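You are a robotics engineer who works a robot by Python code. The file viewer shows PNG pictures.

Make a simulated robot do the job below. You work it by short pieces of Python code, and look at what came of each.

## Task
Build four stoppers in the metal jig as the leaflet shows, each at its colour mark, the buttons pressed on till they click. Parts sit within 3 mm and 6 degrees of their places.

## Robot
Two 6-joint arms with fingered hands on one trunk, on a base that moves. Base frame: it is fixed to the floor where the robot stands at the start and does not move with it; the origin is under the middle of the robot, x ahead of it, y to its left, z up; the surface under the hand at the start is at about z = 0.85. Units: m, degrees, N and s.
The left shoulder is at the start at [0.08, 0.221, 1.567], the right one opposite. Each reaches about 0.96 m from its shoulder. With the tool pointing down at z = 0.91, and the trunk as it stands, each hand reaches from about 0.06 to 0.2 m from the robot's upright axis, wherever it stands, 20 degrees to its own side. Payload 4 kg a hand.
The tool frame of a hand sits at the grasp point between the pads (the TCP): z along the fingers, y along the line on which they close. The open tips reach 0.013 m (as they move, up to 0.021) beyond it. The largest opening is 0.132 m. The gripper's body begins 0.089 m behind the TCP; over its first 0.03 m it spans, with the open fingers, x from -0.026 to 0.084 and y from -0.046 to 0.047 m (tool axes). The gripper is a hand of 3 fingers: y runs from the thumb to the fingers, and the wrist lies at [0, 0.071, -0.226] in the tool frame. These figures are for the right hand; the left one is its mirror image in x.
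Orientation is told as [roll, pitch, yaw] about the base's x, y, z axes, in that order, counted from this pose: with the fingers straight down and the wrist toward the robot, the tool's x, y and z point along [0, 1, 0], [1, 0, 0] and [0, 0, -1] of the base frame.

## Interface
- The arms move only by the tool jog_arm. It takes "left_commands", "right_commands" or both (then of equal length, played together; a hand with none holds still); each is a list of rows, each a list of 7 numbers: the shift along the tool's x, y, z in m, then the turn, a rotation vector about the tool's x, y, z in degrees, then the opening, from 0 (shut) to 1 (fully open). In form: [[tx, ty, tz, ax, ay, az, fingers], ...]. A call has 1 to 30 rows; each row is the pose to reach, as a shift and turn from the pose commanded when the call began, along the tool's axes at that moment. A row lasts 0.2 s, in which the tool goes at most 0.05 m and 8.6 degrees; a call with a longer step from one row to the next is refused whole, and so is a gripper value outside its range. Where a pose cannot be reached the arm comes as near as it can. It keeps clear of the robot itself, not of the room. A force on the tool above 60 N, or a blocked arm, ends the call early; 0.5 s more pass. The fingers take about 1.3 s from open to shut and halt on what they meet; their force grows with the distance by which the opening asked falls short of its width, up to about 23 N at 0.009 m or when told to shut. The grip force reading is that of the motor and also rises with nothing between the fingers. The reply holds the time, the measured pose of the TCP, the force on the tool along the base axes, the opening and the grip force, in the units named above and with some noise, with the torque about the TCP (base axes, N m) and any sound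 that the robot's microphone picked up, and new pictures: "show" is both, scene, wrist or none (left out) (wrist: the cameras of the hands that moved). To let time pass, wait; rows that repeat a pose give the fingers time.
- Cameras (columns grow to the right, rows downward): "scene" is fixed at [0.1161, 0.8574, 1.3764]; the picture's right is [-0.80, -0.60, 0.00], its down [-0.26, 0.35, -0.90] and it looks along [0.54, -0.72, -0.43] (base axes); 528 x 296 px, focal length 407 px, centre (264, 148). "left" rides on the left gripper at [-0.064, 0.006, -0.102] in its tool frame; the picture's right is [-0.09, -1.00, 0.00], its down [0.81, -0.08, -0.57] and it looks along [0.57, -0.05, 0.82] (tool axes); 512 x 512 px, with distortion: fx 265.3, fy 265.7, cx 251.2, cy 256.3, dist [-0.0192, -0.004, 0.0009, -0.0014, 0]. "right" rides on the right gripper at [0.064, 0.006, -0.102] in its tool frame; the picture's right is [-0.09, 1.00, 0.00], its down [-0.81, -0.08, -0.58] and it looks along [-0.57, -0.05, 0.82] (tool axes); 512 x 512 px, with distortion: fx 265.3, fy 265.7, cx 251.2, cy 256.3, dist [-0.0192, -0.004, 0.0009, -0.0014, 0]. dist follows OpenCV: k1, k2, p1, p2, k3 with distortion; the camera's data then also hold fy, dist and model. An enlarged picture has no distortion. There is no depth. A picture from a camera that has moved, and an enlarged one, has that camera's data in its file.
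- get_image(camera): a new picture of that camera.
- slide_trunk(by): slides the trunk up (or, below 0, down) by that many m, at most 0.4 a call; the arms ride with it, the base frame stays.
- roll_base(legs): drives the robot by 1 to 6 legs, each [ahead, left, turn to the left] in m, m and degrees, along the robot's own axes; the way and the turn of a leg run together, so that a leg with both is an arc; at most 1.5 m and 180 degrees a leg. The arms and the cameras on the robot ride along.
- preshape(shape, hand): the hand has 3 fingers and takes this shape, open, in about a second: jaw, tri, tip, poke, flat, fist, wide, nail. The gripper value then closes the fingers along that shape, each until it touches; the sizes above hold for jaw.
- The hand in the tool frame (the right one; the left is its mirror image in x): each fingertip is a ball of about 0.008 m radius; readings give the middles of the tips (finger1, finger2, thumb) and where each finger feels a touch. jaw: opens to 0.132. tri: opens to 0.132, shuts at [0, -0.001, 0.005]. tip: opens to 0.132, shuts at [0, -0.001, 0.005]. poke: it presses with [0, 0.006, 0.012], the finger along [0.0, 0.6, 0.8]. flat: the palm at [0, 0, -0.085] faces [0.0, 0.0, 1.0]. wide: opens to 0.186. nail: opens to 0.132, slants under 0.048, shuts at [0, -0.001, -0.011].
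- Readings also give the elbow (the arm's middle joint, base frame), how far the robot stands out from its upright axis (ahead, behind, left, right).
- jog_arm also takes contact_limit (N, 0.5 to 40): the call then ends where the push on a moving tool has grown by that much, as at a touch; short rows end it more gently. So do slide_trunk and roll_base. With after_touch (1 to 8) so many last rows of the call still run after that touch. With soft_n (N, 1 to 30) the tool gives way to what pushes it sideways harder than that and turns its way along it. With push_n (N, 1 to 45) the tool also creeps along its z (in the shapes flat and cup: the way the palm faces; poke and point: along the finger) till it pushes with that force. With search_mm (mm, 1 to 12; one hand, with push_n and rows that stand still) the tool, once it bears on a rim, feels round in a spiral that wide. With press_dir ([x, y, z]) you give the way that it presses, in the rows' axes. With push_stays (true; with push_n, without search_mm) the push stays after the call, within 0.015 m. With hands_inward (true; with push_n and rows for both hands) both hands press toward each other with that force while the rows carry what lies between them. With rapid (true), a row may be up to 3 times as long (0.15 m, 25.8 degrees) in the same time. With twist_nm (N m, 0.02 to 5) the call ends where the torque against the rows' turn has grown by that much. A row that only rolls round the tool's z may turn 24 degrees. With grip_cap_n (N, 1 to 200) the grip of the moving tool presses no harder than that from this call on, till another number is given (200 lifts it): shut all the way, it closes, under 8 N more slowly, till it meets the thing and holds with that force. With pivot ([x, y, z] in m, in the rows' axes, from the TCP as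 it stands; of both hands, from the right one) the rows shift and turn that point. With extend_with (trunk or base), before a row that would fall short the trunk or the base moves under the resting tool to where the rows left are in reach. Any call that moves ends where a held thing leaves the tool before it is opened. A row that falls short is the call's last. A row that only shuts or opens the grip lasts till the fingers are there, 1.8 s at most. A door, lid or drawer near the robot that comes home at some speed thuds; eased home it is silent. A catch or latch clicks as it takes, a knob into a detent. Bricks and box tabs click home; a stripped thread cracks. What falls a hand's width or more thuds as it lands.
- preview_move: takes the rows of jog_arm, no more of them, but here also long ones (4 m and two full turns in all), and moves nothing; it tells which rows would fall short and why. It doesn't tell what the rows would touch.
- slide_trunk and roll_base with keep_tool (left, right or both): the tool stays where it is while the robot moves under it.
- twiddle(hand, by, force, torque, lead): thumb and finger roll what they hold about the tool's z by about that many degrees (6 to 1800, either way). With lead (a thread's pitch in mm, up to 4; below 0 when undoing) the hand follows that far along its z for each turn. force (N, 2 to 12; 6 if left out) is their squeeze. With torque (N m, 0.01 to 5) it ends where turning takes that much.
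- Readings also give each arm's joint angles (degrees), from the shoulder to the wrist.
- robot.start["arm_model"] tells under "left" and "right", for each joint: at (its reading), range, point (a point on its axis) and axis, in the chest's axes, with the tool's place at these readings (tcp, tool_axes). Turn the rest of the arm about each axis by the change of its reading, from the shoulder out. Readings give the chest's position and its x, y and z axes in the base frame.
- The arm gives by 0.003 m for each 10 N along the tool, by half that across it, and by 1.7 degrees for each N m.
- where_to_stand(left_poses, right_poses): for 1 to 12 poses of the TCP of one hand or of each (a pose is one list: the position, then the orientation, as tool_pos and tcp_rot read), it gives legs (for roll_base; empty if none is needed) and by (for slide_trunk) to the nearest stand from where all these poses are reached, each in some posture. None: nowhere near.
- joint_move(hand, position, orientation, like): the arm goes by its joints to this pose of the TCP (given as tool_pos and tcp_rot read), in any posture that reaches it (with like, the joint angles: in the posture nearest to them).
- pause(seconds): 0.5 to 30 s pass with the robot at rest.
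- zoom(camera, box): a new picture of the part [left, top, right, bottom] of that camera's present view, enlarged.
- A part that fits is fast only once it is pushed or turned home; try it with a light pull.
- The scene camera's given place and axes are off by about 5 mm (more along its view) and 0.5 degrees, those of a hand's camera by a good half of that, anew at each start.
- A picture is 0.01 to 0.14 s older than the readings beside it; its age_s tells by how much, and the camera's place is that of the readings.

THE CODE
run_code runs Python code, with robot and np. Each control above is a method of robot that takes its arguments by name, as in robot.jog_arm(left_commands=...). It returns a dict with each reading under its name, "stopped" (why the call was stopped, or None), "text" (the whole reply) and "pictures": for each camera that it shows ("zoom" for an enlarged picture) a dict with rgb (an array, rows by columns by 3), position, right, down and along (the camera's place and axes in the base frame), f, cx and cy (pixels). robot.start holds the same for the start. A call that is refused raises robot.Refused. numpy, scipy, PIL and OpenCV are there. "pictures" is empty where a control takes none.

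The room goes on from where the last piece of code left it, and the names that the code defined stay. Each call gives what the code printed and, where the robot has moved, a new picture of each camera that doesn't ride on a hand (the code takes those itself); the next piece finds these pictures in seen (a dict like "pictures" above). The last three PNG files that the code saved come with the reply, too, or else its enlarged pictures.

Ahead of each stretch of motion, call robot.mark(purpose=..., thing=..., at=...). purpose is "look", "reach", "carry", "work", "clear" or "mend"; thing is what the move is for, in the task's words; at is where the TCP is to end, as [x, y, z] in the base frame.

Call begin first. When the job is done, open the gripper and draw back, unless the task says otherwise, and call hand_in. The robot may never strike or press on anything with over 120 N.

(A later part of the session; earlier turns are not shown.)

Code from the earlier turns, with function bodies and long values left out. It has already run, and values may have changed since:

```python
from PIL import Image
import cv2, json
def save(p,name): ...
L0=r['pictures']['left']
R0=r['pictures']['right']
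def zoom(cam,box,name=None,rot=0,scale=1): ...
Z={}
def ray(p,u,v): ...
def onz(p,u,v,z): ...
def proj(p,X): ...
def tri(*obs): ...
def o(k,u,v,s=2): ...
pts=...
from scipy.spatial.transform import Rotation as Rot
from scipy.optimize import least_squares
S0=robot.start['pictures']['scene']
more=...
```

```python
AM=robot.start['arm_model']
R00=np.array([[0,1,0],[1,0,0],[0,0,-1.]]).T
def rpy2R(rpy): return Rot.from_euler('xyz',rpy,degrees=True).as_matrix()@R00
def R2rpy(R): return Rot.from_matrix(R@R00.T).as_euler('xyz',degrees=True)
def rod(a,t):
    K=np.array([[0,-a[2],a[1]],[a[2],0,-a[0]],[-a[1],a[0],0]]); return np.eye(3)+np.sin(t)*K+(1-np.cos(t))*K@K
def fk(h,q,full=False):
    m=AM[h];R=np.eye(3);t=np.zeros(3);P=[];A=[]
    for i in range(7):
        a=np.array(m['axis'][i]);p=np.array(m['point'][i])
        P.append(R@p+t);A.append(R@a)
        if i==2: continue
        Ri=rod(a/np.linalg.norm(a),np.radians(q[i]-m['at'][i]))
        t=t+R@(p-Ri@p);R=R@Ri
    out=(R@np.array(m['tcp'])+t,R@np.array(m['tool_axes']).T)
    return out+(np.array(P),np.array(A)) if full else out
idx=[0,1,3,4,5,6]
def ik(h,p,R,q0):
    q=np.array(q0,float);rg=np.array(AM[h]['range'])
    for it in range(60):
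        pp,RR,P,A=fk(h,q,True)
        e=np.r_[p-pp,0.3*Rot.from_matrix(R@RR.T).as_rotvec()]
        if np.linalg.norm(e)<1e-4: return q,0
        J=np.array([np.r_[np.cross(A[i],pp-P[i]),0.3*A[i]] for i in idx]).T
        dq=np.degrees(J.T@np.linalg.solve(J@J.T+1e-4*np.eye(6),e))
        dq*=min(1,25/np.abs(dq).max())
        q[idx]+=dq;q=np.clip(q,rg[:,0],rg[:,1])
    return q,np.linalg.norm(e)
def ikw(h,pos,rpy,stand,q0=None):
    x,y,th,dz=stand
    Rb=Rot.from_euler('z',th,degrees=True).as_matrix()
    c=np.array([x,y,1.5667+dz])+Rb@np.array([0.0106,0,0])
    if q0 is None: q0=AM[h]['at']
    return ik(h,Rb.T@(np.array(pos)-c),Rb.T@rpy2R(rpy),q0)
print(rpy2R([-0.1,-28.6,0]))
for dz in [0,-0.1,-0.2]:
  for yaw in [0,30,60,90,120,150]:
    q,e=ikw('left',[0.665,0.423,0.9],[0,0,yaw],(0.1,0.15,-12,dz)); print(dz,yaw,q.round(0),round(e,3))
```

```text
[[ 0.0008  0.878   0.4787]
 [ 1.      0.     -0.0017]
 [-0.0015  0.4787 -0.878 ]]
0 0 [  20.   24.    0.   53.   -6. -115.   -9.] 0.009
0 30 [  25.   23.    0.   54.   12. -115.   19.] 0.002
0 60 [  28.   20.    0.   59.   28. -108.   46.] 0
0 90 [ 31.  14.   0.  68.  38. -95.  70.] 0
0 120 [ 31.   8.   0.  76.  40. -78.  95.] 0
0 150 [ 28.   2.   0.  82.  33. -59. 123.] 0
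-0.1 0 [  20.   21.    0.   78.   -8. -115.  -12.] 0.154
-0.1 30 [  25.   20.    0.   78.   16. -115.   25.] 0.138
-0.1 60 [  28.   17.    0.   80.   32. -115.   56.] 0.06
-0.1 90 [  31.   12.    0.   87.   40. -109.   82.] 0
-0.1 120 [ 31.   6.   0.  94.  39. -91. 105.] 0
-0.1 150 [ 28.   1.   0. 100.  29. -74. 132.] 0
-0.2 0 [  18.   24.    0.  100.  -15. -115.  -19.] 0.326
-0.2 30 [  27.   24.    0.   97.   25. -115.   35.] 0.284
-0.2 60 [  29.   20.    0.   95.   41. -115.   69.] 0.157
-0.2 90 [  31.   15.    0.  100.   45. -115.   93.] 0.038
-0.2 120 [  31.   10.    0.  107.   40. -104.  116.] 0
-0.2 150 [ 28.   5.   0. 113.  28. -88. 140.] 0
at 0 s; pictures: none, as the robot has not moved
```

```python
TH=-12.0
nv=np.array([np.cos(np.radians(TH)),np.sin(np.radians(TH)),0]);uv=np.array([-nv[1],nv[0],0])
def T2W(n,u,z): return n*nv+u*uv+np.array([0,0,z])
def W2T(p): return np.array([p@nv,p@uv,p[2]])
need={'left':[('seat1',.562,.552,[110,135,150]),('seat2',.562,.46,[110,135,150]),('stemA',.691,.622,[135,150]),('stemB',.82,.585,[165,175]),('springL2',.768,.651,[135,150]),('btnL2',.662,.504,[150]),('blue',.66,.396,[135,150]),('btnL1',.645,.294,[135,150]),('ring1',.613,.145,[90,105]),('springR1',.675,.172,[140,150])],
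'right':[('seat2',.562,.46,[-105,-135,-150]),('seat4',.562,.28,[-105,-135,-150]),('ring2',.61,.058,[-90,-105]),('ring4',.611,-.115,[-90,-105]),('stemD',.519,.125,[-135,-150]),('black',.533,-.123,[-135,-150]),('btnR2',.784,-.136,[-150,-170]),('orange',.848,.016,[-150,-170]),('stemC',.727,.057,[-150])]}
def marg(h,q):
    rg=np.array(AM[h]['range']);m=np.minimum(q-rg[:,0],rg[:,1]-q);m[2]=99;return m.min(),int(m.argmin())+1
def rep(st,verbose=True):
    p=T2W(st[0],st[1],0);stand=(p[0],p[1],st[2],st[3]);worst=99
    for h in need:
        sg=1 if h=='left' else -1
        for nm,n,u,ys in need[h]:
            out=[]
            for y in ys:
                ms=[]
                for z in (0.87,1.0):
                    q,e=ikw(h,T2W(n,u,z),[0,0,y+TH],stand,[0,20,0,60,25*sg*(1 if h=='left' else -1)*1,-70,110*sg*(1 if h=='left' else -1)] if False else Q0[h])
                    ms.append((-round(e*1000),0) if e>0 else (round(marg(h,q)[0]),marg(h,q)[1]))
                out.append((y,min(ms)))
            if verbose: print(h,nm,out)
            worst=min(worst,max(o_[1][0] for o_ in out))
    return worst
Q0={'left':[20,10,0,70,35,-70,110],'right':[20,10,0,70,35,-70,110]}
print(ikw('right',T2W(.562,.28,.9),[0,0,-147],(0.18,0.28,-12,-0.05),Q0['right']))
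rep((0.12,0.30,-12,-0.08))
```

```text
(array([-24.4035,  -6.5833,   0.    , 100.2761,  15.7682, -56.7547,
       155.1948]), 0)
left seat1 [(110, (8, 6)), (135, (22, 6)), (150, (22, 4))]
left seat2 [(110, (17, 6)), (135, (23, 4)), (150, (15, 7))]
left stemA [(135, (24, 6)), (150, (31, 6))]
left stemB [(165, (17, 7)), (175, (5, 7))]
left springL2 [(135, (29, 6)), (150, (36, 6))]
left btnL2 [(150, (22, 7))]
left blue [(135, (24, 7)), (150, (8, 7))]
left btnL1 [(135, (11, 7)), (150, (-27, 0))]
left ring1 [(90, (32, 6)), (105, (27, 7))]
left springR1 [(140, (-22, 0)), (150, (-100, 0))]
right seat2 [(-105, (22, 7)), (-135, (-60, 0)), (-150, (-177, 0))]
right seat4 [(-105, (26, 6)), (-135, (9, 7)), (-150, (-41, 0))]
right ring2 [(-90, (-8, 0)), (-105, (8, 6))]
right ring4 [(-90, (-80, 0)), (-105, (-23, 0))]
right stemD [(-135, (17, 4)), (-150, (15, 4))]
right black [(-135, (8, 6)), (-150, (16, 6))]
right btnR2 [(-150, (36, 6)), (-170, (27, 7))]
right orange [(-150, (32, 4)), (-170, (11, 7))]
right stemC [(-150, (27, 7))]
at 0 s; pictures: none, as the robot has not moved
```

```python
def yawrange(h,n,u,st,zs=(0.865,0.99),mm=4):
    p=T2W(st[0],st[1],0);stand=(p[0],p[1],st[2],st[3]);sg=1 if h=='left' else -1;ok=[]
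    for y in range(40,200,10):
        good=True
        for z in zs:
            q,e=ikw(h,T2W(n,u,z),[0,0,sg*y+TH],stand,Q0[h])
            if e>0 or marg(h,q)[0]<mm: good=False;break
        if good: ok.append(y)
    return (ok[0],ok[-1]) if ok else None
sts=[(0.12,0.30,-12,-0.03),(0.12,0.30,-12,-0.06),(0.12,0.27,-12,-0.04),(0.10,0.27,-12,-0.06)]
for h in need:
    for nm,n,u,ys in need[h]+([('springR1',.675,.172,0),('seat3',.562,.37,0),('btnL1',.645,.294,0)] if h=='right' else []):
        print(h,nm,[yawrange(h,n,u,st) for st in sts])
```

```text
left seat1 [(100, 170), (100, 170), (100, 180), (110, 170)]
left seat2 [(80, 160), (90, 160), (90, 160), (90, 160)]
left stemA [(90, 180), (100, 180), (100, 180), (100, 180)]
left stemB [(150, 170), (130, 170), (150, 170), (160, 170)]
left springL2 [(120, 180), (100, 180), (120, 180), (130, 180)]
left btnL2 [(80, 160), (90, 160), (90, 170), (90, 170)]
left blue [(70, 150), (70, 150), (70, 150), (80, 150)]
left btnL1 [(50, 140), (60, 140), (60, 140), (60, 140)]
left ring1 [(50, 120), (40, 120), (40, 130), (40, 130)]
left springR1 [(80, 130), (60, 130), (60, 130), (60, 130)]
right seat2 [(40, 120), (40, 120), (40, 120), (40, 120)]
right seat4 [(60, 140), (70, 140), (60, 130), (60, 130)]
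right ring2 [(90, 170), (100, 170), (90, 160), (90, 160)]
right ring4 [(110, 190), (120, 190), (110, 190), (110, 190)]
right stemD [(80, 160), (90, 160), (80, 150), (90, 150)]
right black [(120, 190), (130, 190), (120, 190), (120, 190)]
right btnR2 [(160, 190), (140, 190), (140, 180), (150, 180)]
right orange [None, (160, 170), None, None]
right stemC [(80, 170), (90, 170), (80, 160), (80, 160)]
right springR1 [(70, 150), (80, 150), (70, 150), (70, 150)]
right seat3 [(40, 130), (50, 130), (40, 120), (50, 120)]
right btnL1 [(50, 140), (60, 140), (50, 140), (50, 140)]
at 0 s; pictures: none, as the robot has not moved
```

```python
P0={'seat1':[0.6643,0.4229,0.870],'seat2':[0.645,0.335,0.870],'seat3':[0.6258,0.2465,0.870],'seat4':[0.607,0.158,0.870],
'stemA':[0.8053,0.465,0.875],'stemB':[0.922,0.398,0.875],'stemC':[0.7235,-0.0953,0.875],'stemD':[0.532,0.016,0.875],
'ring1':[0.628,0.016,0.868],'ring2':[0.609,-0.0697,0.868],'ring3':[0.5928,-0.1552,0.868],'ring4':[0.5741,-0.24,0.868],
'blue':[0.7279,0.2506,0.875],'green':[0.7268,-0.1884,0.878],'orange':[0.833,-0.1605,0.878],'black':[0.494,-0.232,0.878],
'springL1':[0.7418,0.4169,0.862],'springL2':[0.8869,0.477,0.862],'springR1':[0.694,0.028,0.865],'springR2':[0.634,-0.2121,0.865],
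'btnL1':[0.6918,0.1535,0.864],'btnL2':[0.7523,0.355,0.864],'btnR1':[0.5147,-0.0771,0.864],'btnR2':[0.7385,-0.2965,0.868]}
P0={k:np.array(v) for k,v in P0.items()}
def zoomat(cam,base,X,rad,minw=None):
    W,H=(528,296) if cam=='scene' else (512,512)
    d=np.array(X)-base['position']
    if d@base['along']<0.03: return None
    c=proj(base,X)[0]
    if not(0<c[0]<W and 0<c[1]<H): return None
    cs=np.dot(d,base['along'])/np.linalg.norm(d)
    hw=max(base['f']*rad/(d@base['along'])/cs,H/12)
    hh=min(hw,H/2); hw=hh*W/H
    cx=np.clip(c[0],hw,W-hw);cy=np.clip(c[1],hh,H-hh)
    box=[int(round(cx-hw)),int(round(cy-hh)),int(round(cx+hw)),int(round(cy+hh))]
    p=robot.zoom(camera=cam,box=box)['pictures']['zoom'];p['cam']=cam
    return p
def sheet(ims,name,cols=4,size=380):
    rows=(len(ims)+cols-1)//cols;S=np.zeros((rows*size,cols*size,3),np.uint8)
    for i,(t,im) in enumerate(ims):
        h,w=im.shape[:2]
        if w>h: im=im[:,(w-h)//2:(w+h)//2]
        im=cv2.resize(np.ascontiguousarray(im),(size,size),interpolation=cv2.INTER_CUBIC)
        cv2.putText(im,t,(5,18),0,0.6,(255,255,0),1)
        S[i//cols*size:(i//cols+1)*size,i%cols*size:(i%cols+1)*size]=im
    Image.fromarray(S).save(name)
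V0={'scene':{},'left':{},'right':{}}
for cam,b in (('scene',S0),('left',L0),('right',R0)):
    for k,X in P0.items():
        p=zoomat(cam,b,X,0.04)
        if p is not None: V0[cam][k]=p
    sheet([(k,p['rgb']) for k,p in V0[cam].items()],cam+'.png',cols=6 if cam=='scene' else 4,size=296 if cam=='scene' else 380)
```

```text
at 0 s; pictures: scene.png, left.png, right.png
```

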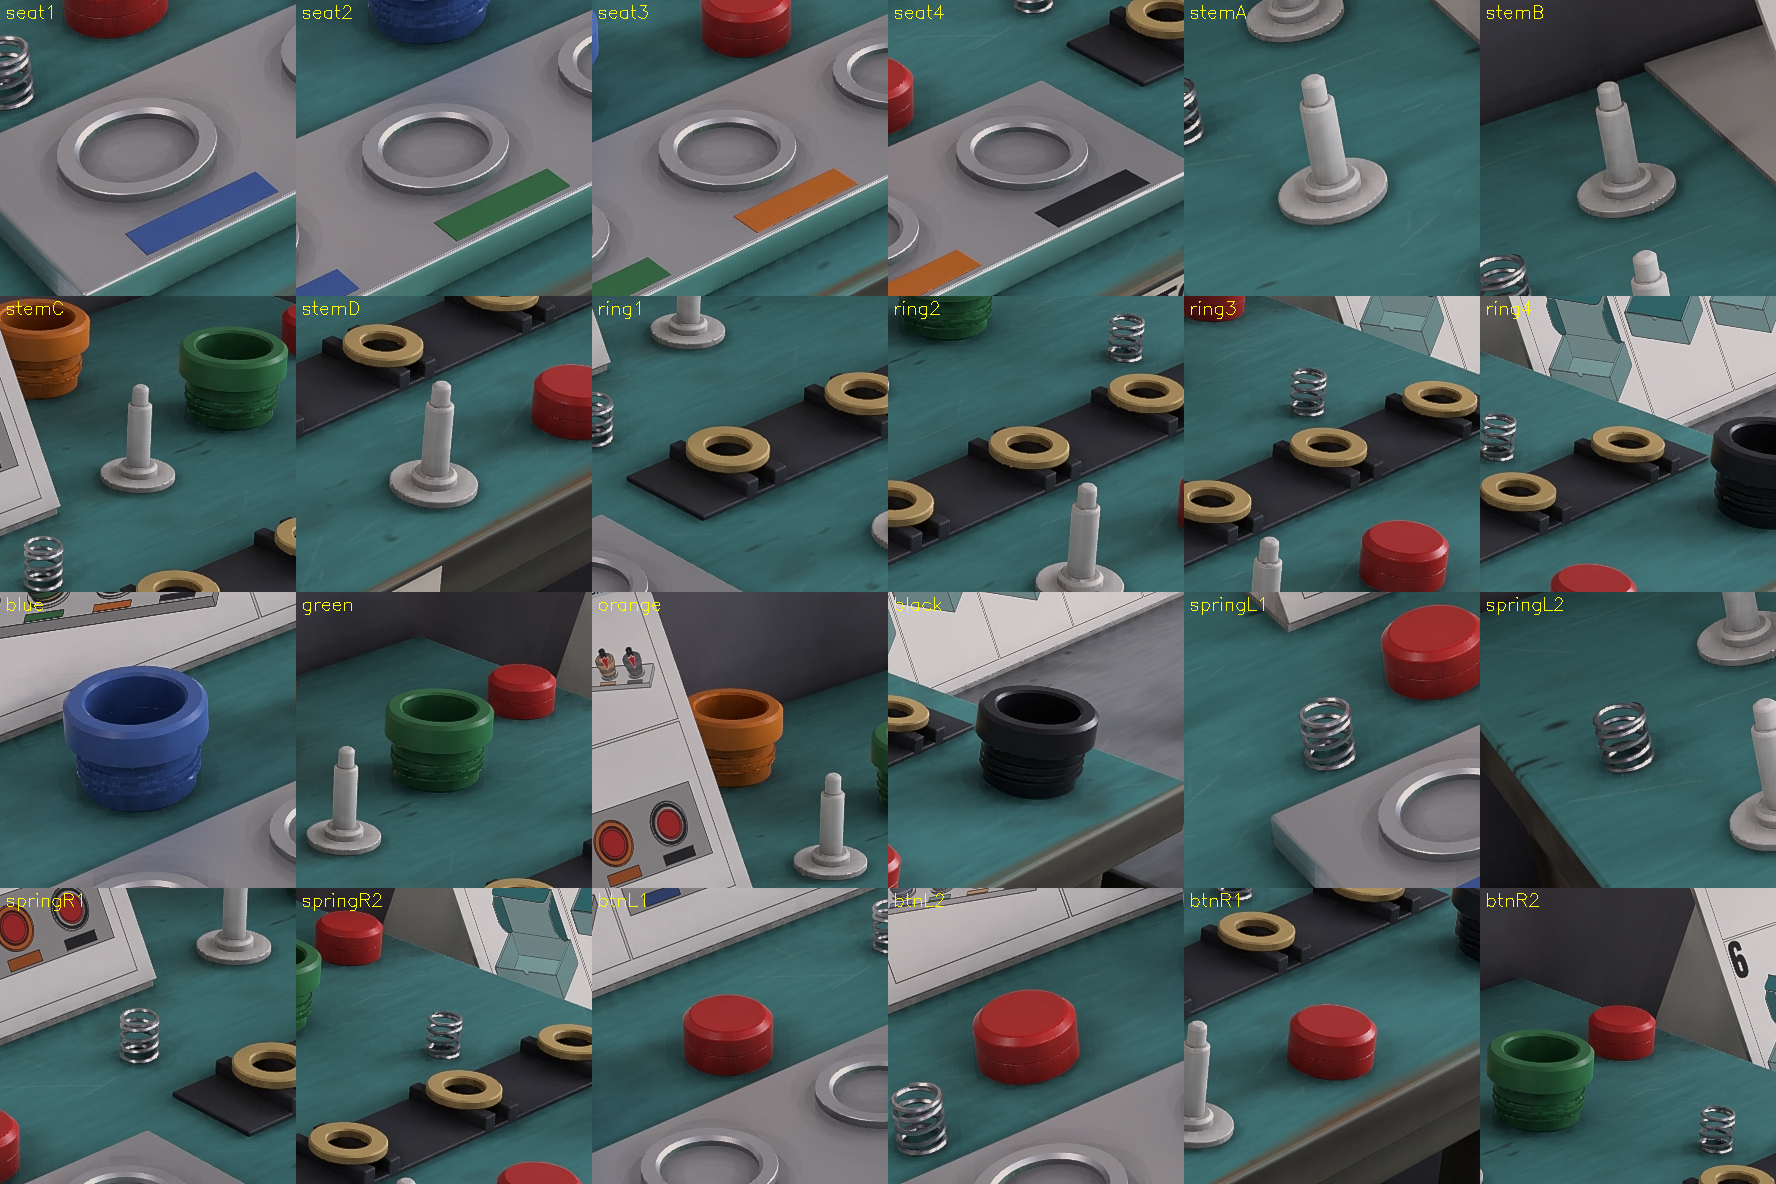

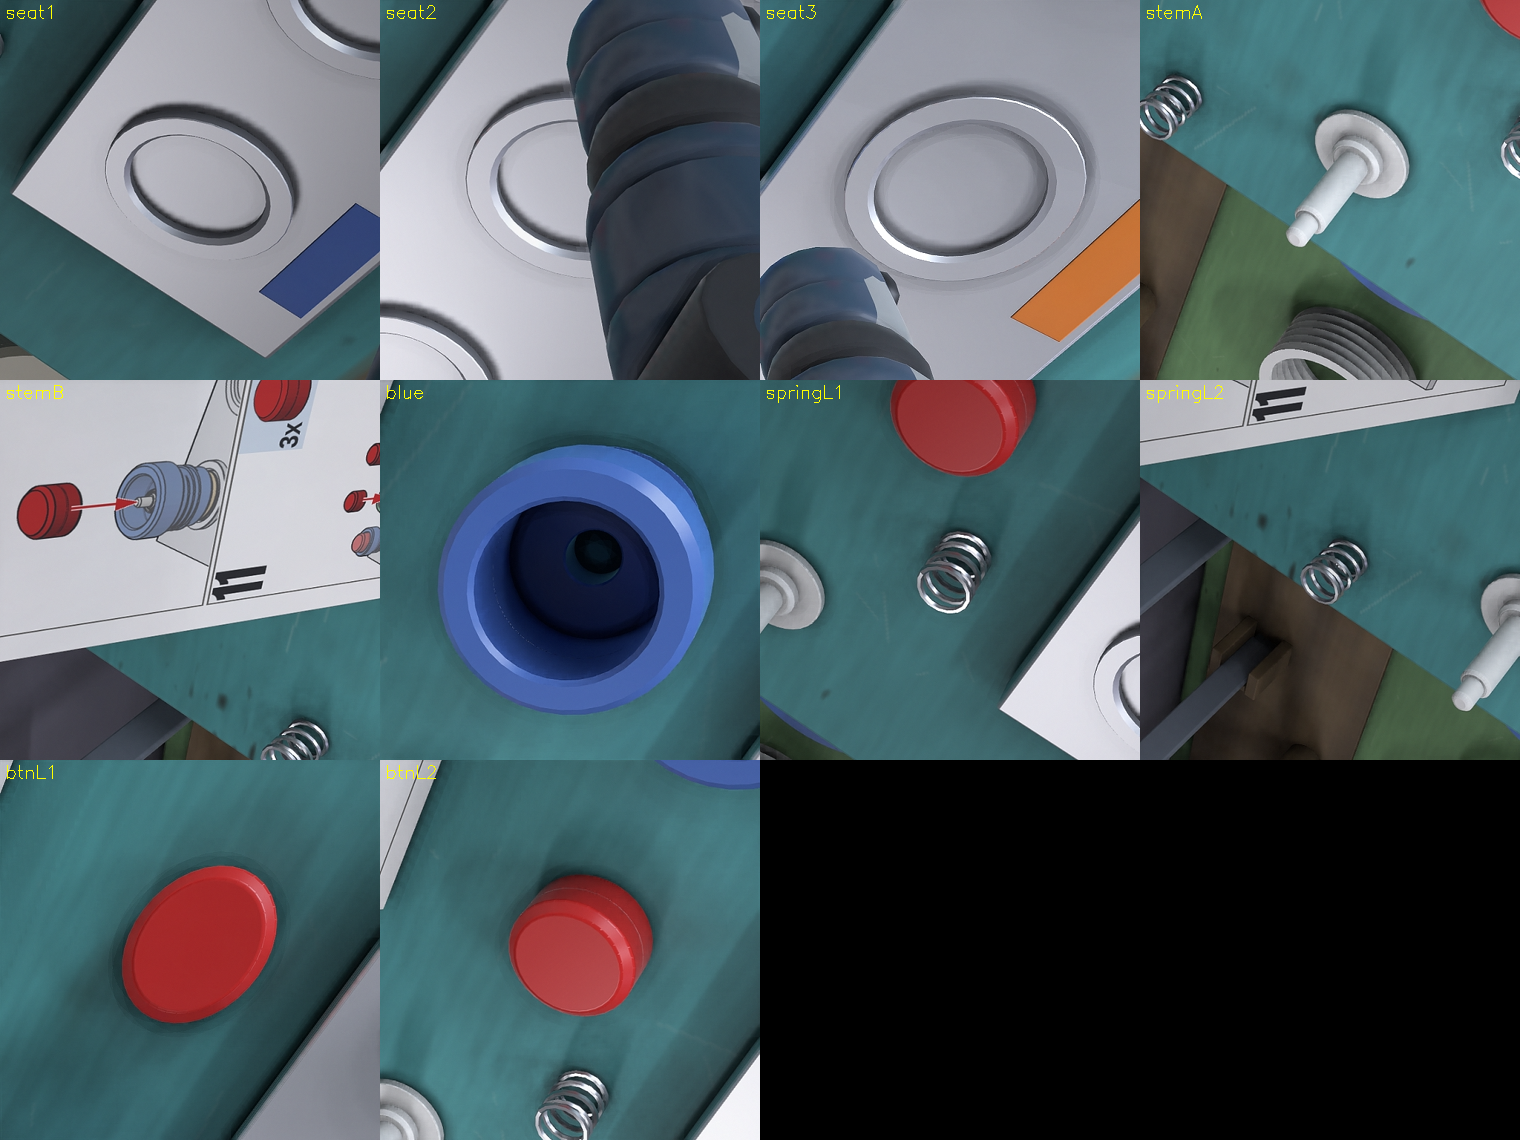

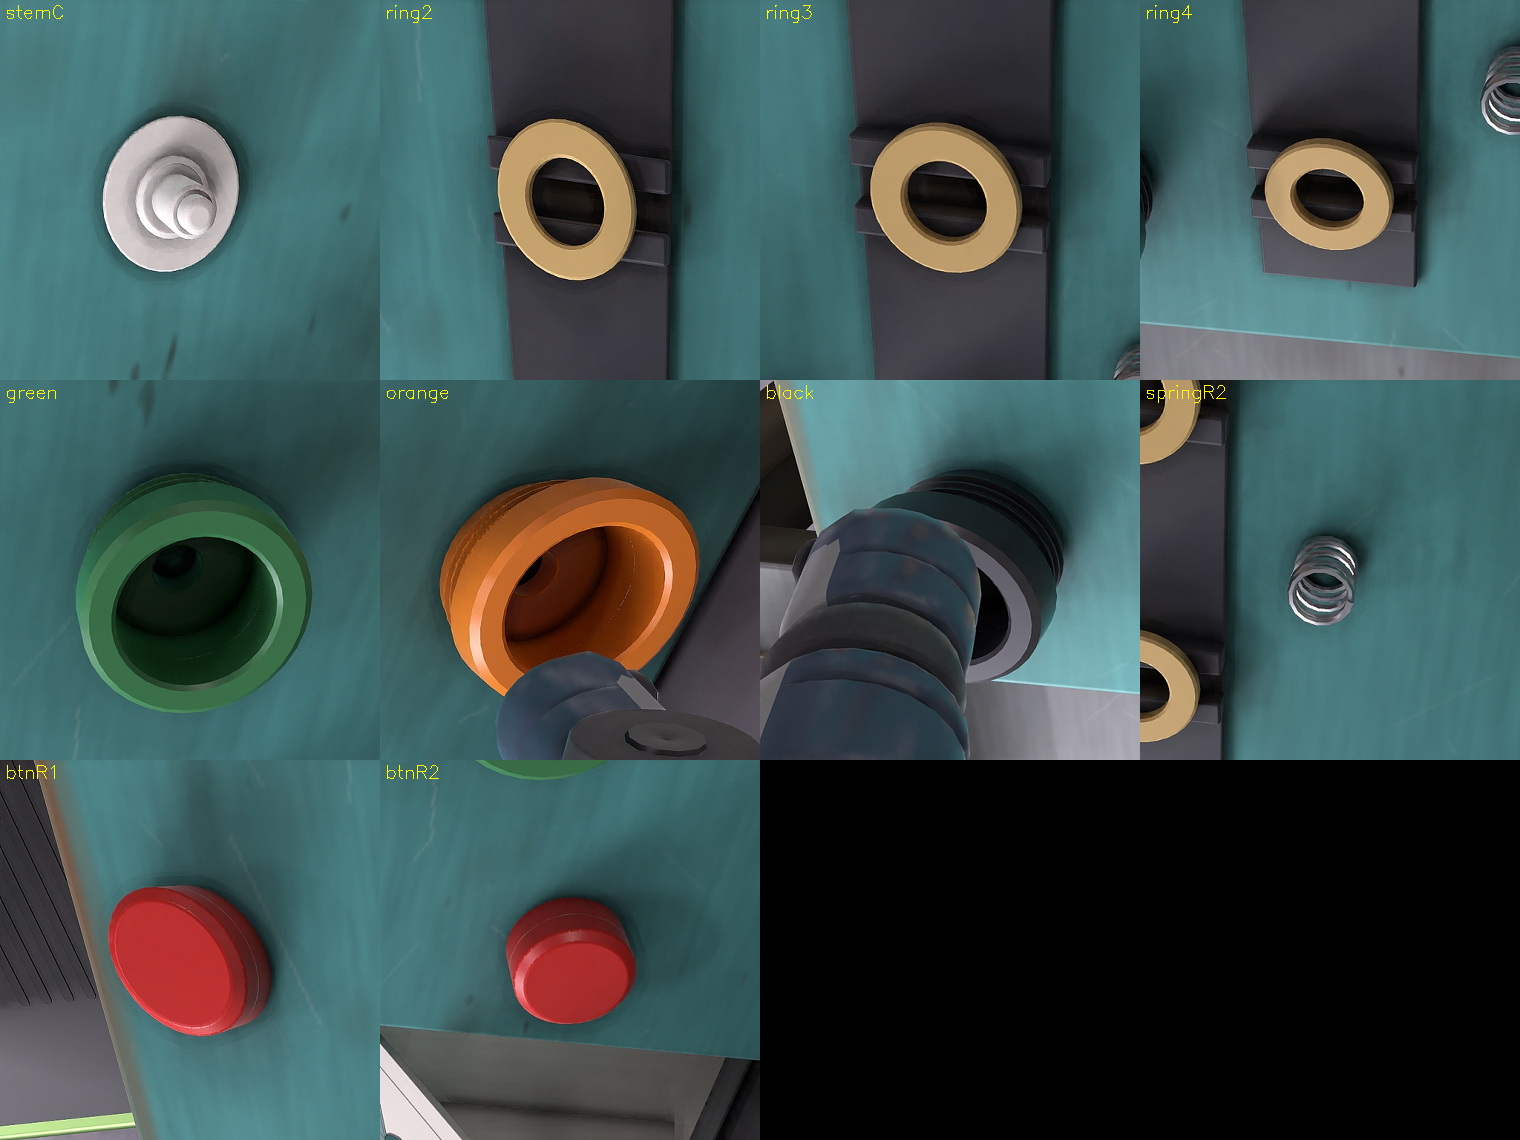

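```python
from scipy import ndimage as ndi
D={'s_R':.0178,'s_h':.003,'s_cr':.009,'s_ch':.007,'s_r':.0056,'s_sh':.041,'s_nr':.004,'s_H':.050,
   'r_R':.0178,'r_r':.010,'r_t':.004,'r_z':.011,
   'b_R':.0275,'b_c':.002,'b_r':.0185,'b_ci':.0015,'b_H':.040,'b_f':.025,'b_lr':.023,
   'k_R':.0175,'k_c':.0025,'k_H':.019,
   'p_R':.009,'p_w':.0017,'p_H':.022,
   'j_R':.026,'j_rt':.0205,'j_rb':.0187,'j_h':.004,'j_z':.012}
def kind(k):
    for a in ('stem','ring','spring','btn','seat'):
        if k.startswith(a): return a
    return 'body'
def prof(t,d):
    # polygon (r,z); indices of circles used; indices i of side segments (i,i+1)
    if t=='stem':
        P=[(0,0),(d['s_R'],0.0004),(d['s_R'],d['s_h']),(d['s_cr'],d['s_h']),(d['s_cr'],d['s_ch']),(d['s_r'],d['s_ch']),(d['s_r'],d['s_sh']),(d['s_nr'],d['s_sh']),(d['s_nr'],d['s_H']-.0015),(d['s_nr']-.0015,d['s_H']),(0,d['s_H'])]
        return np.array(P),[1,2,3,4,6,8,9],[5,7]
    if t=='ring':
        P=[(d['r_r'],0),(d['r_R'],0),(d['r_R'],d['r_t']),(d['r_r'],d['r_t'])]
        return np.array(P),[0,1,2,3],[]
    if t=='body':
        H=d['b_H'];P=[(.006,0),(d['b_lr']-.002,0),(d['b_lr'],d['b_f']),(d['b_R'],d['b_f']),(d['b_R'],H-d['b_c']),(d['b_R']-d['b_c'],H),(d['b_r']+d['b_ci'],H),(d['b_r'],H-d['b_ci']),(d['b_r'],.012),(.006,.012)]
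        return np.array(P),[3,4,5,6,7],[3]
    if t=='btn':
        H=d['k_H'];P=[(0,0),(d['k_R'],0.0005),(d['k_R'],H-d['k_c']),(d['k_R']-d['k_c'],H),(0,H)]
        return np.array(P),[1,2,3],[1]
    if t=='spring':
        w=d['p_w'];P=[(d['p_R']-w,w/2),(d['p_R'],w/2),(d['p_R'],d['p_H']-w/2),(d['p_R']-w,d['p_H']-w/2)]
        return np.array(P),[1,2,3],[]
    if t=='seat':
        P=[(d['j_rb'],0),(d['j_R'],0),(d['j_R'],d['j_h']),(d['j_rt'],d['j_h']),(d['j_rb'],d['j_h']-(d['j_rt']-d['j_rb']))]
        return np.array(P),[2,3],[]
def samples(t,d,X,C,Rp=np.eye(3),N=60):
    P,ci,si=prof(t,d);c=Rp.T@(C-X);S=[]
    for i in ci:
        n=int(max(16,N*P[i,0]/.018))
        for a in np.arange(n)*2*np.pi/n: S.append((i,i,0,a))
    a0=np.arctan2(c[1],c[0]);rho=np.hypot(c[0],c[1])
    for i in si:
        if rho>P[i,0]*1.5:
            da=np.arccos(P[i,0]/rho);n=int(max(3,abs(P[i+1,1]-P[i,1])/.002))
            for s in (-1,1):
                for tt in (np.arange(n)+.5)/n: S.append((i,i+1,tt,a0+s*da))
    S=np.array(S);Q=spts(P,S)
    m=np.zeros((700,350),np.uint8);cv2.fillPoly(m,[np.round(P*1e4).astype(np.int32)+[0,20]],1)
    m[:,:3]=m[:,3:4];m=cv2.erode(m,np.ones((3,3),np.uint8))
    v=c-Q;v/=np.linalg.norm(v,axis=1)[:,None]
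    W=Q[:,None]+v[:,None]*np.arange(.0004,.07,.0003)[None,:,None]
    ri=np.clip(np.round(np.hypot(W[...,0],W[...,1])*1e4).astype(int),0,349);zi=np.clip(np.round(W[...,2]*1e4).astype(int)+20,0,699)
    return S[~m[zi,ri].any(1)]
def spts(P,S):
    i=S[:,0].astype(int);j=S[:,1].astype(int);t=S[:,2:3];rz=P[i]*(1-t)+P[j]*t
    return np.stack([rz[:,0]*np.cos(S[:,3]),rz[:,0]*np.sin(S[:,3]),rz[:,1]],1)
def campose(p,cal=None):
    cal=CAL[p['cam']] if cal is None else cal
    M=np.array([p['right'],p['down'],p['along']]).T;U,_,Vt=np.linalg.svd(M);M=U@Vt
    return np.array(p['position'])+M@cal[:3],M@Rot.from_rotvec(cal[3:]).as_matrix()
def pj(p,X,cp=None):
    C,M=campose(p) if cp is None else cp;c=(np.atleast_2d(X)-C)@M
    return np.stack([p['cx']-.5+p['f']*c[:,0]/c[:,2],p['cy']-.5+p['f']*c[:,1]/c[:,2]],1)
CAL={c:np.zeros(6) for c in ('scene','left','right')}
def grads(p):
    if 'g' not in p:
        I=p['rgb'].astype(np.float32)
        p['g']=(ndi.gaussian_filter(I,(1,1,0),order=(0,1,0)),ndi.gaussian_filter(I,(1,1,0),order=(1,0,0)))
    return p['g']
def gsamp(p,uv,n):
    gx,gy=grads(p);sh=uv.shape[:-1]
    U=uv.reshape(sh[0],-1,2).astype(np.float32)
    a=cv2.remap(gx,U[...,0],U[...,1],cv2.INTER_LINEAR,borderValue=0);b=cv2.remap(gy,U[...,0],U[...,1],cv2.INTER_LINEAR,borderValue=0)
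    al=np.linalg.norm(a*n[:,0,None,None]+b*n[:,1,None,None],axis=-1);ac=np.linalg.norm(-a*n[:,1,None,None]+b*n[:,0,None,None],axis=-1)
    return np.maximum(al-ac,0).reshape(sh)
def assoc(p,t,X,d=None,Rp=np.eye(3),coarse=0,w=0.0007,thr=2.5):
    d=d or D;cp=campose(p);S=samples(t,d,X,cp[0],Rp);P=prof(t,d)[0]
    Q=spts(P,S)@Rp.T+X;S2=S.copy();side=S[:,0]!=S[:,1];S2[side,2]+=.01;S2[~side,3]+=.01
    uv=pj(p,Q,cp);tg=pj(p,spts(P,S2)@Rp.T+X,cp)-uv;tg/=np.linalg.norm(tg,axis=1)[:,None];n=np.stack([tg[:,1],-tg[:,0]],1)
    ppm=p['f']/((X-cp[0])@cp[1][:,2]);sh=np.zeros(2)
    if 'mask' in p:
        ii=np.clip(np.round(uv).astype(int),0,[p['mask'].shape[1]-1,p['mask'].shape[0]-1]);k=~p['mask'][ii[:,1],ii[:,0]];S,uv,n=S[k],uv[k],n[k]
    if coarse:
        r=int(coarse*ppm);st=max(1,r//30);g=np.mgrid[-r:r+1:st,-r:r+1:st].reshape(2,-1).T
        sc=np.sqrt(np.minimum(gsamp(p,uv[:,None]+g[None],n),30)).sum(0).reshape(int(len(g)**.5),-1)
        sc=ndi.gaussian_filter(sc,max(.5,.0002*ppm/st));sh=g[sc.argmax()].astype(float)
    ww=max(1.5,w*ppm);ts=np.linspace(-ww,ww,41)
    G=gsamp(p,(uv+sh)[:,None]+ts[None,:,None]*n[:,None],n);G2=G*np.exp(-.5*(ts/ww)**2)
    j=G2.argmax(1)
    for _ in range(8):
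        ar=np.arange(len(j));up=G[ar,np.minimum(j+1,40)]>G[ar,j];dn=G[ar,np.maximum(j-1,0)]>G[ar,j];j=j+up-(dn&~up)
    gm=G[np.arange(len(j)),j];ok=(j>0)&(j<40)&(gm>thr)
    return dict(p=p,t=t,S=S[ok],n=n[ok],e=(uv+sh+ts[j][:,None]*n)[ok],wt=np.sqrt(np.minimum(gm[ok],15)/15),ppm=ppm,sh=sh,uv=uv+sh,frac=ok.mean())
def resid(a,X,d,cp=None,Rp=np.eye(3),sh=0):
    uv=pj(a['p'],spts(prof(a['t'],d)[0],a['S'])@Rp.T+X,cp)+sh
    return ((uv-a['e'])*a['n']).sum(1)/a['ppm']*1000*a['wt']
def overlay(a,crop=None,size=500):
    im=a['p']['rgb'];c=(a['uv'].min(0)+a['uv'].max(0))/2;hw=(a['uv'].max(0)-a['uv'].min(0)).max()*.6;s=size/(2*hw)
    im=cv2.warpAffine(im,np.array([[s,0,size/2-s*c[0]],[0,s,size/2-s*c[1]]]),(size,size),flags=cv2.INTER_CUBIC)
    for q in (a['uv']-c)*s+size/2: cv2.circle(im,tuple(int(round(x*8)) for x in q),9,(0,255,0),-1,cv2.LINE_AA,3)
    return im
Z0=0.853
def basez(k,d,z0): return z0+{'ring':d['r_z'],'seat':d['j_z']}.get(kind(k),0)
XY={k:v[:2].copy() for k,v in P0.items()}
def pos(k): return np.r_[XY[k],basez(k,D,Z0)]
ims=[]
for cam,k in [('scene','stemA'),('left','stemA'),('right','stemC'),('scene','ring1'),('right','ring3'),('scene','blue'),('left','blue'),('scene','btnL2'),('left','btnL2'),('scene','springL1'),('left','seat3'),('scene','seat1')]:
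    a=assoc(V0[cam][k],kind(k),pos(k),coarse=.009);ims.append((cam+k,overlay(a)))
sheet(ims,'ov.png',4,450)
```

```text
at 0 s; pictures: ov.png
```

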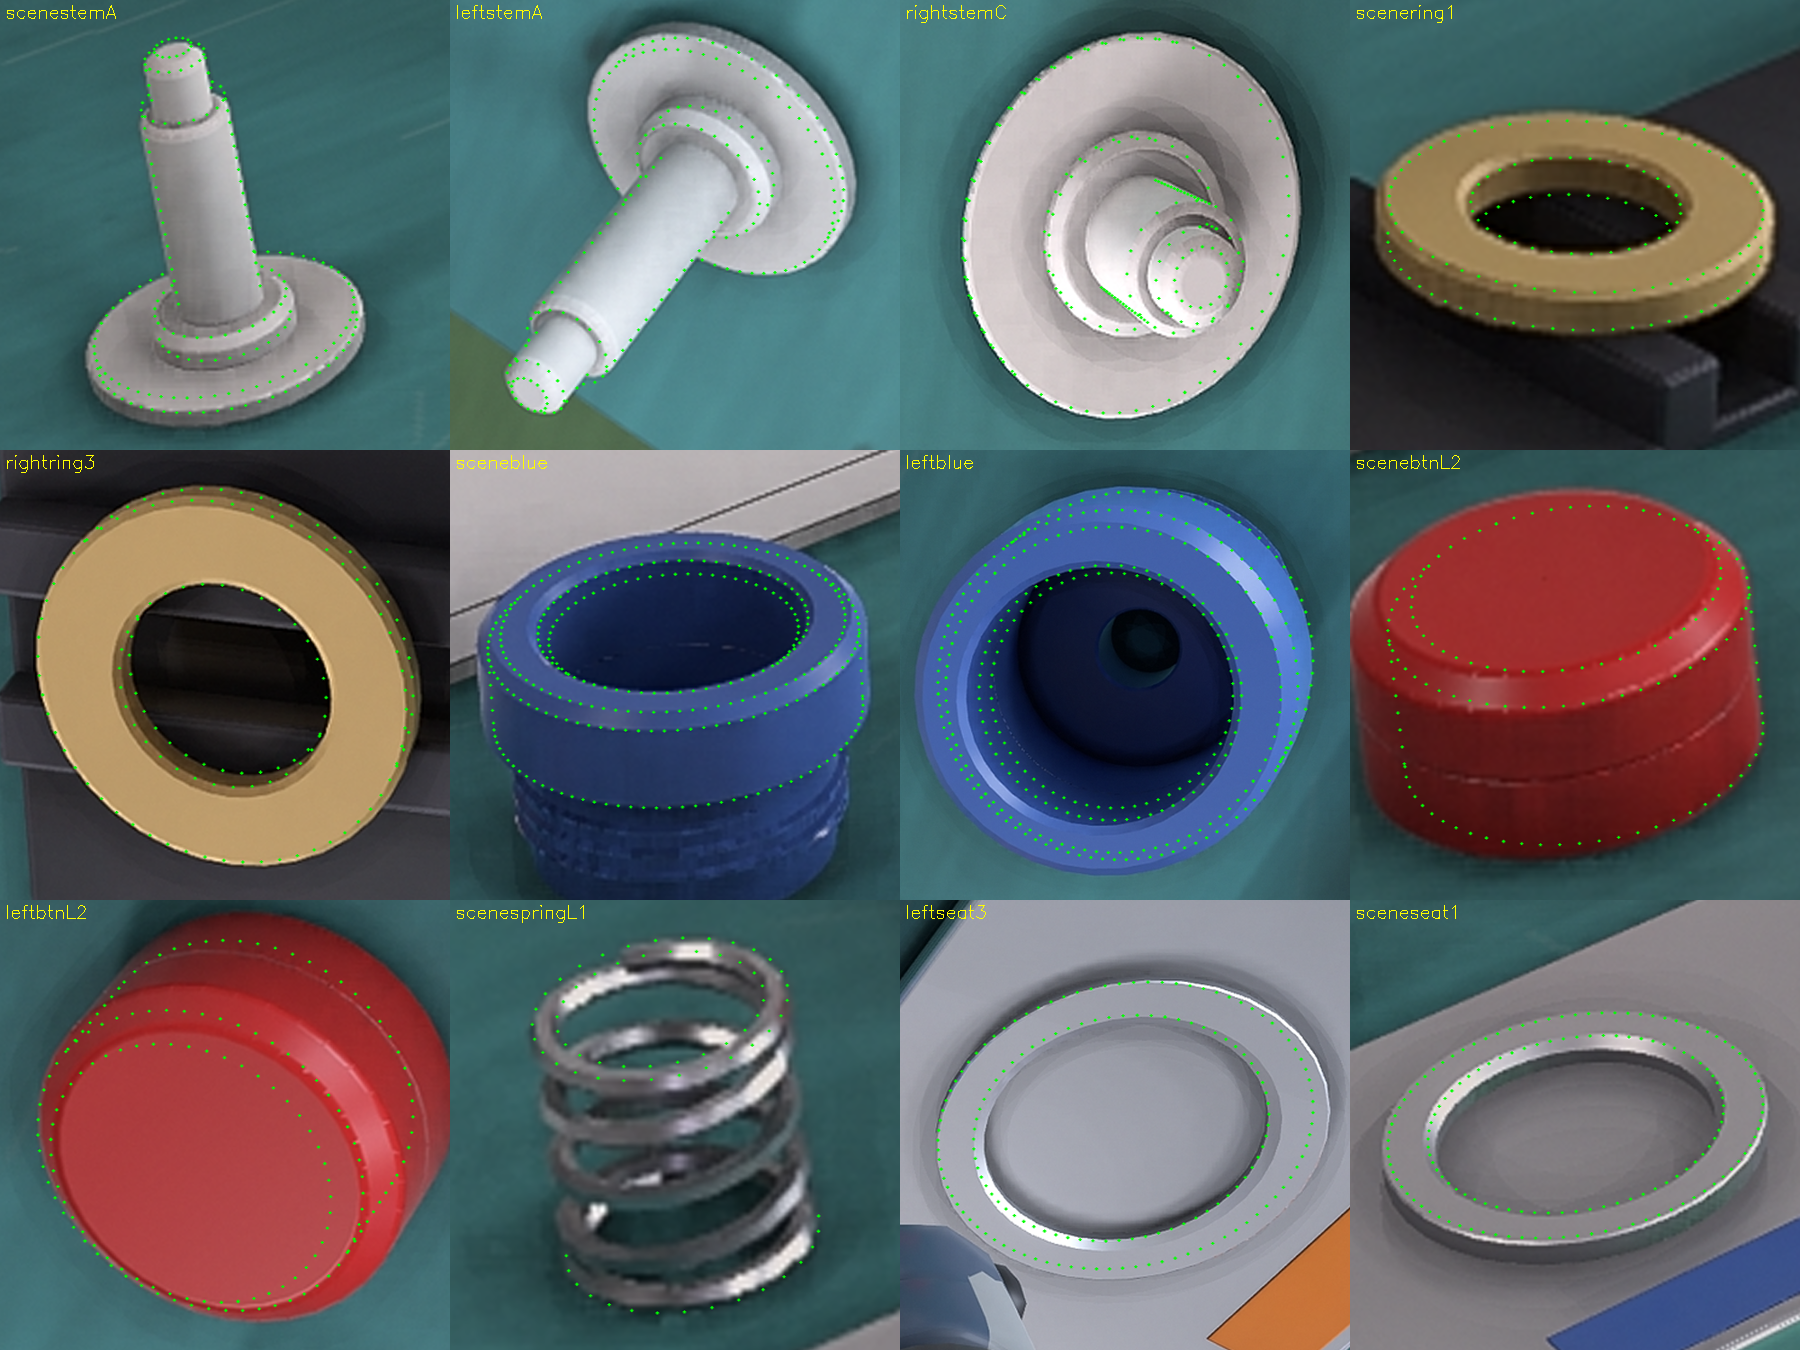

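```python
D.update(s_R=.018,s_H=.0515,s_sh=.042,r_R=.018,r_t=.0042,b_R=.029,b_c=.0022,b_r=.0197,b_ci=.0014,k_R=.019,k_H=.0205,k_c=.0027,j_R=.0268,j_rt=.0208,j_rb=.019,p_R=.0087)
OBS=[]  # (key, picture, pose id)
bad={('left','stemB'),('left','seat2'),('right','black')}
for cam in V0:
    for k,p in V0[cam].items():
        if (cam,k) not in bad: OBS.append((k,p,cam+'0'))
def dimfit(t,keys,iters=4):
    L=[(k,p) for k,p,_ in OBS if kind(k)==t];shs=[None]*len(L)
    for it in range(iters):
        A=[assoc(p,t,pos(k),coarse=.009,w=.0009 if it<2 else .0006) for k,p in L]
        def f(x):
            d=dict(D);d.update({k:x[i]/1000 for i,k in enumerate(keys)})
            return np.concatenate([resid(a,pos(k),d,sh=x[len(keys)+2*i:len(keys)+2*i+2]) for i,(a,(k,p)) in enumerate(zip(A,L))])
        s=least_squares(f,np.r_[[D[k]*1000 for k in keys],np.concatenate([a['sh'] for a in A])],loss='soft_l1',f_scale=.1,max_nfev=15)
        D.update({k:s.x[i]/1000 for i,k in enumerate(keys)})
    print(t,{k:round(D[k]*1000,2) for k in keys},np.median(np.abs(s.fun)))
import time;t0=time.time()
dimfit('stem',['s_R','s_h','s_cr','s_ch','s_r','s_sh','s_nr','s_H'])
dimfit('ring',['r_R','r_r','r_t'])
dimfit('body',['b_R','b_c','b_r','b_ci','b_f'])
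dimfit('btn',['k_R','k_c','k_H'])
dimfit('spring',['p_R','p_H'])
dimfit('seat',['j_R','j_rt'])
print(time.time()-t0)
ims=[]
for cam,k in [('scene','stemA'),('left','stemA'),('right','stemC'),('scene','ring1'),('right','ring3'),('scene','blue'),('left','blue'),('scene','btnL2'),('left','btnL2'),('scene','springL1'),('left','seat3'),('scene','seat1')]:
    a=assoc(V0[cam][k],kind(k),pos(k),coarse=.009);ims.append((cam+k,overlay(a)))
sheet(ims,'ov.png',4,450)
```

```text
stem {'s_R': np.float64(19.0), 's_h': np.float64(3.01), 's_cr': np.float64(9.85), 's_ch': np.float64(6.47), 's_r': np.float64(5.98), 's_sh': np.float64(41.71), 's_nr': np.float64(4.15), 's_H': np.float64(50.69)} 0.1106190429185734
ring {'r_R': np.float64(18.32), 'r_r': np.float64(10.17), 'r_t': np.float64(4.14)} 0.1806566285241739
body {'b_R': np.float64(28.77), 'b_c': np.float64(2.06), 'b_r': np.float64(19.9), 'b_ci': np.float64(1.21), 'b_f': np.float64(25.09)} 0.12636912546201173
btn {'k_R': np.float64(19.38), 'k_c': np.float64(3.14), 'k_H': np.float64(20.62)} 0.14127618124517935
spring {'p_R': np.float64(8.95), 'p_H': np.float64(21.01)} 0.20734704989466882
seat {'j_R': np.float64(27.02), 'j_rt': np.float64(21.16)} 0.14240497052753387
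29.363730907440186
at 0 s; pictures: ov.png
```

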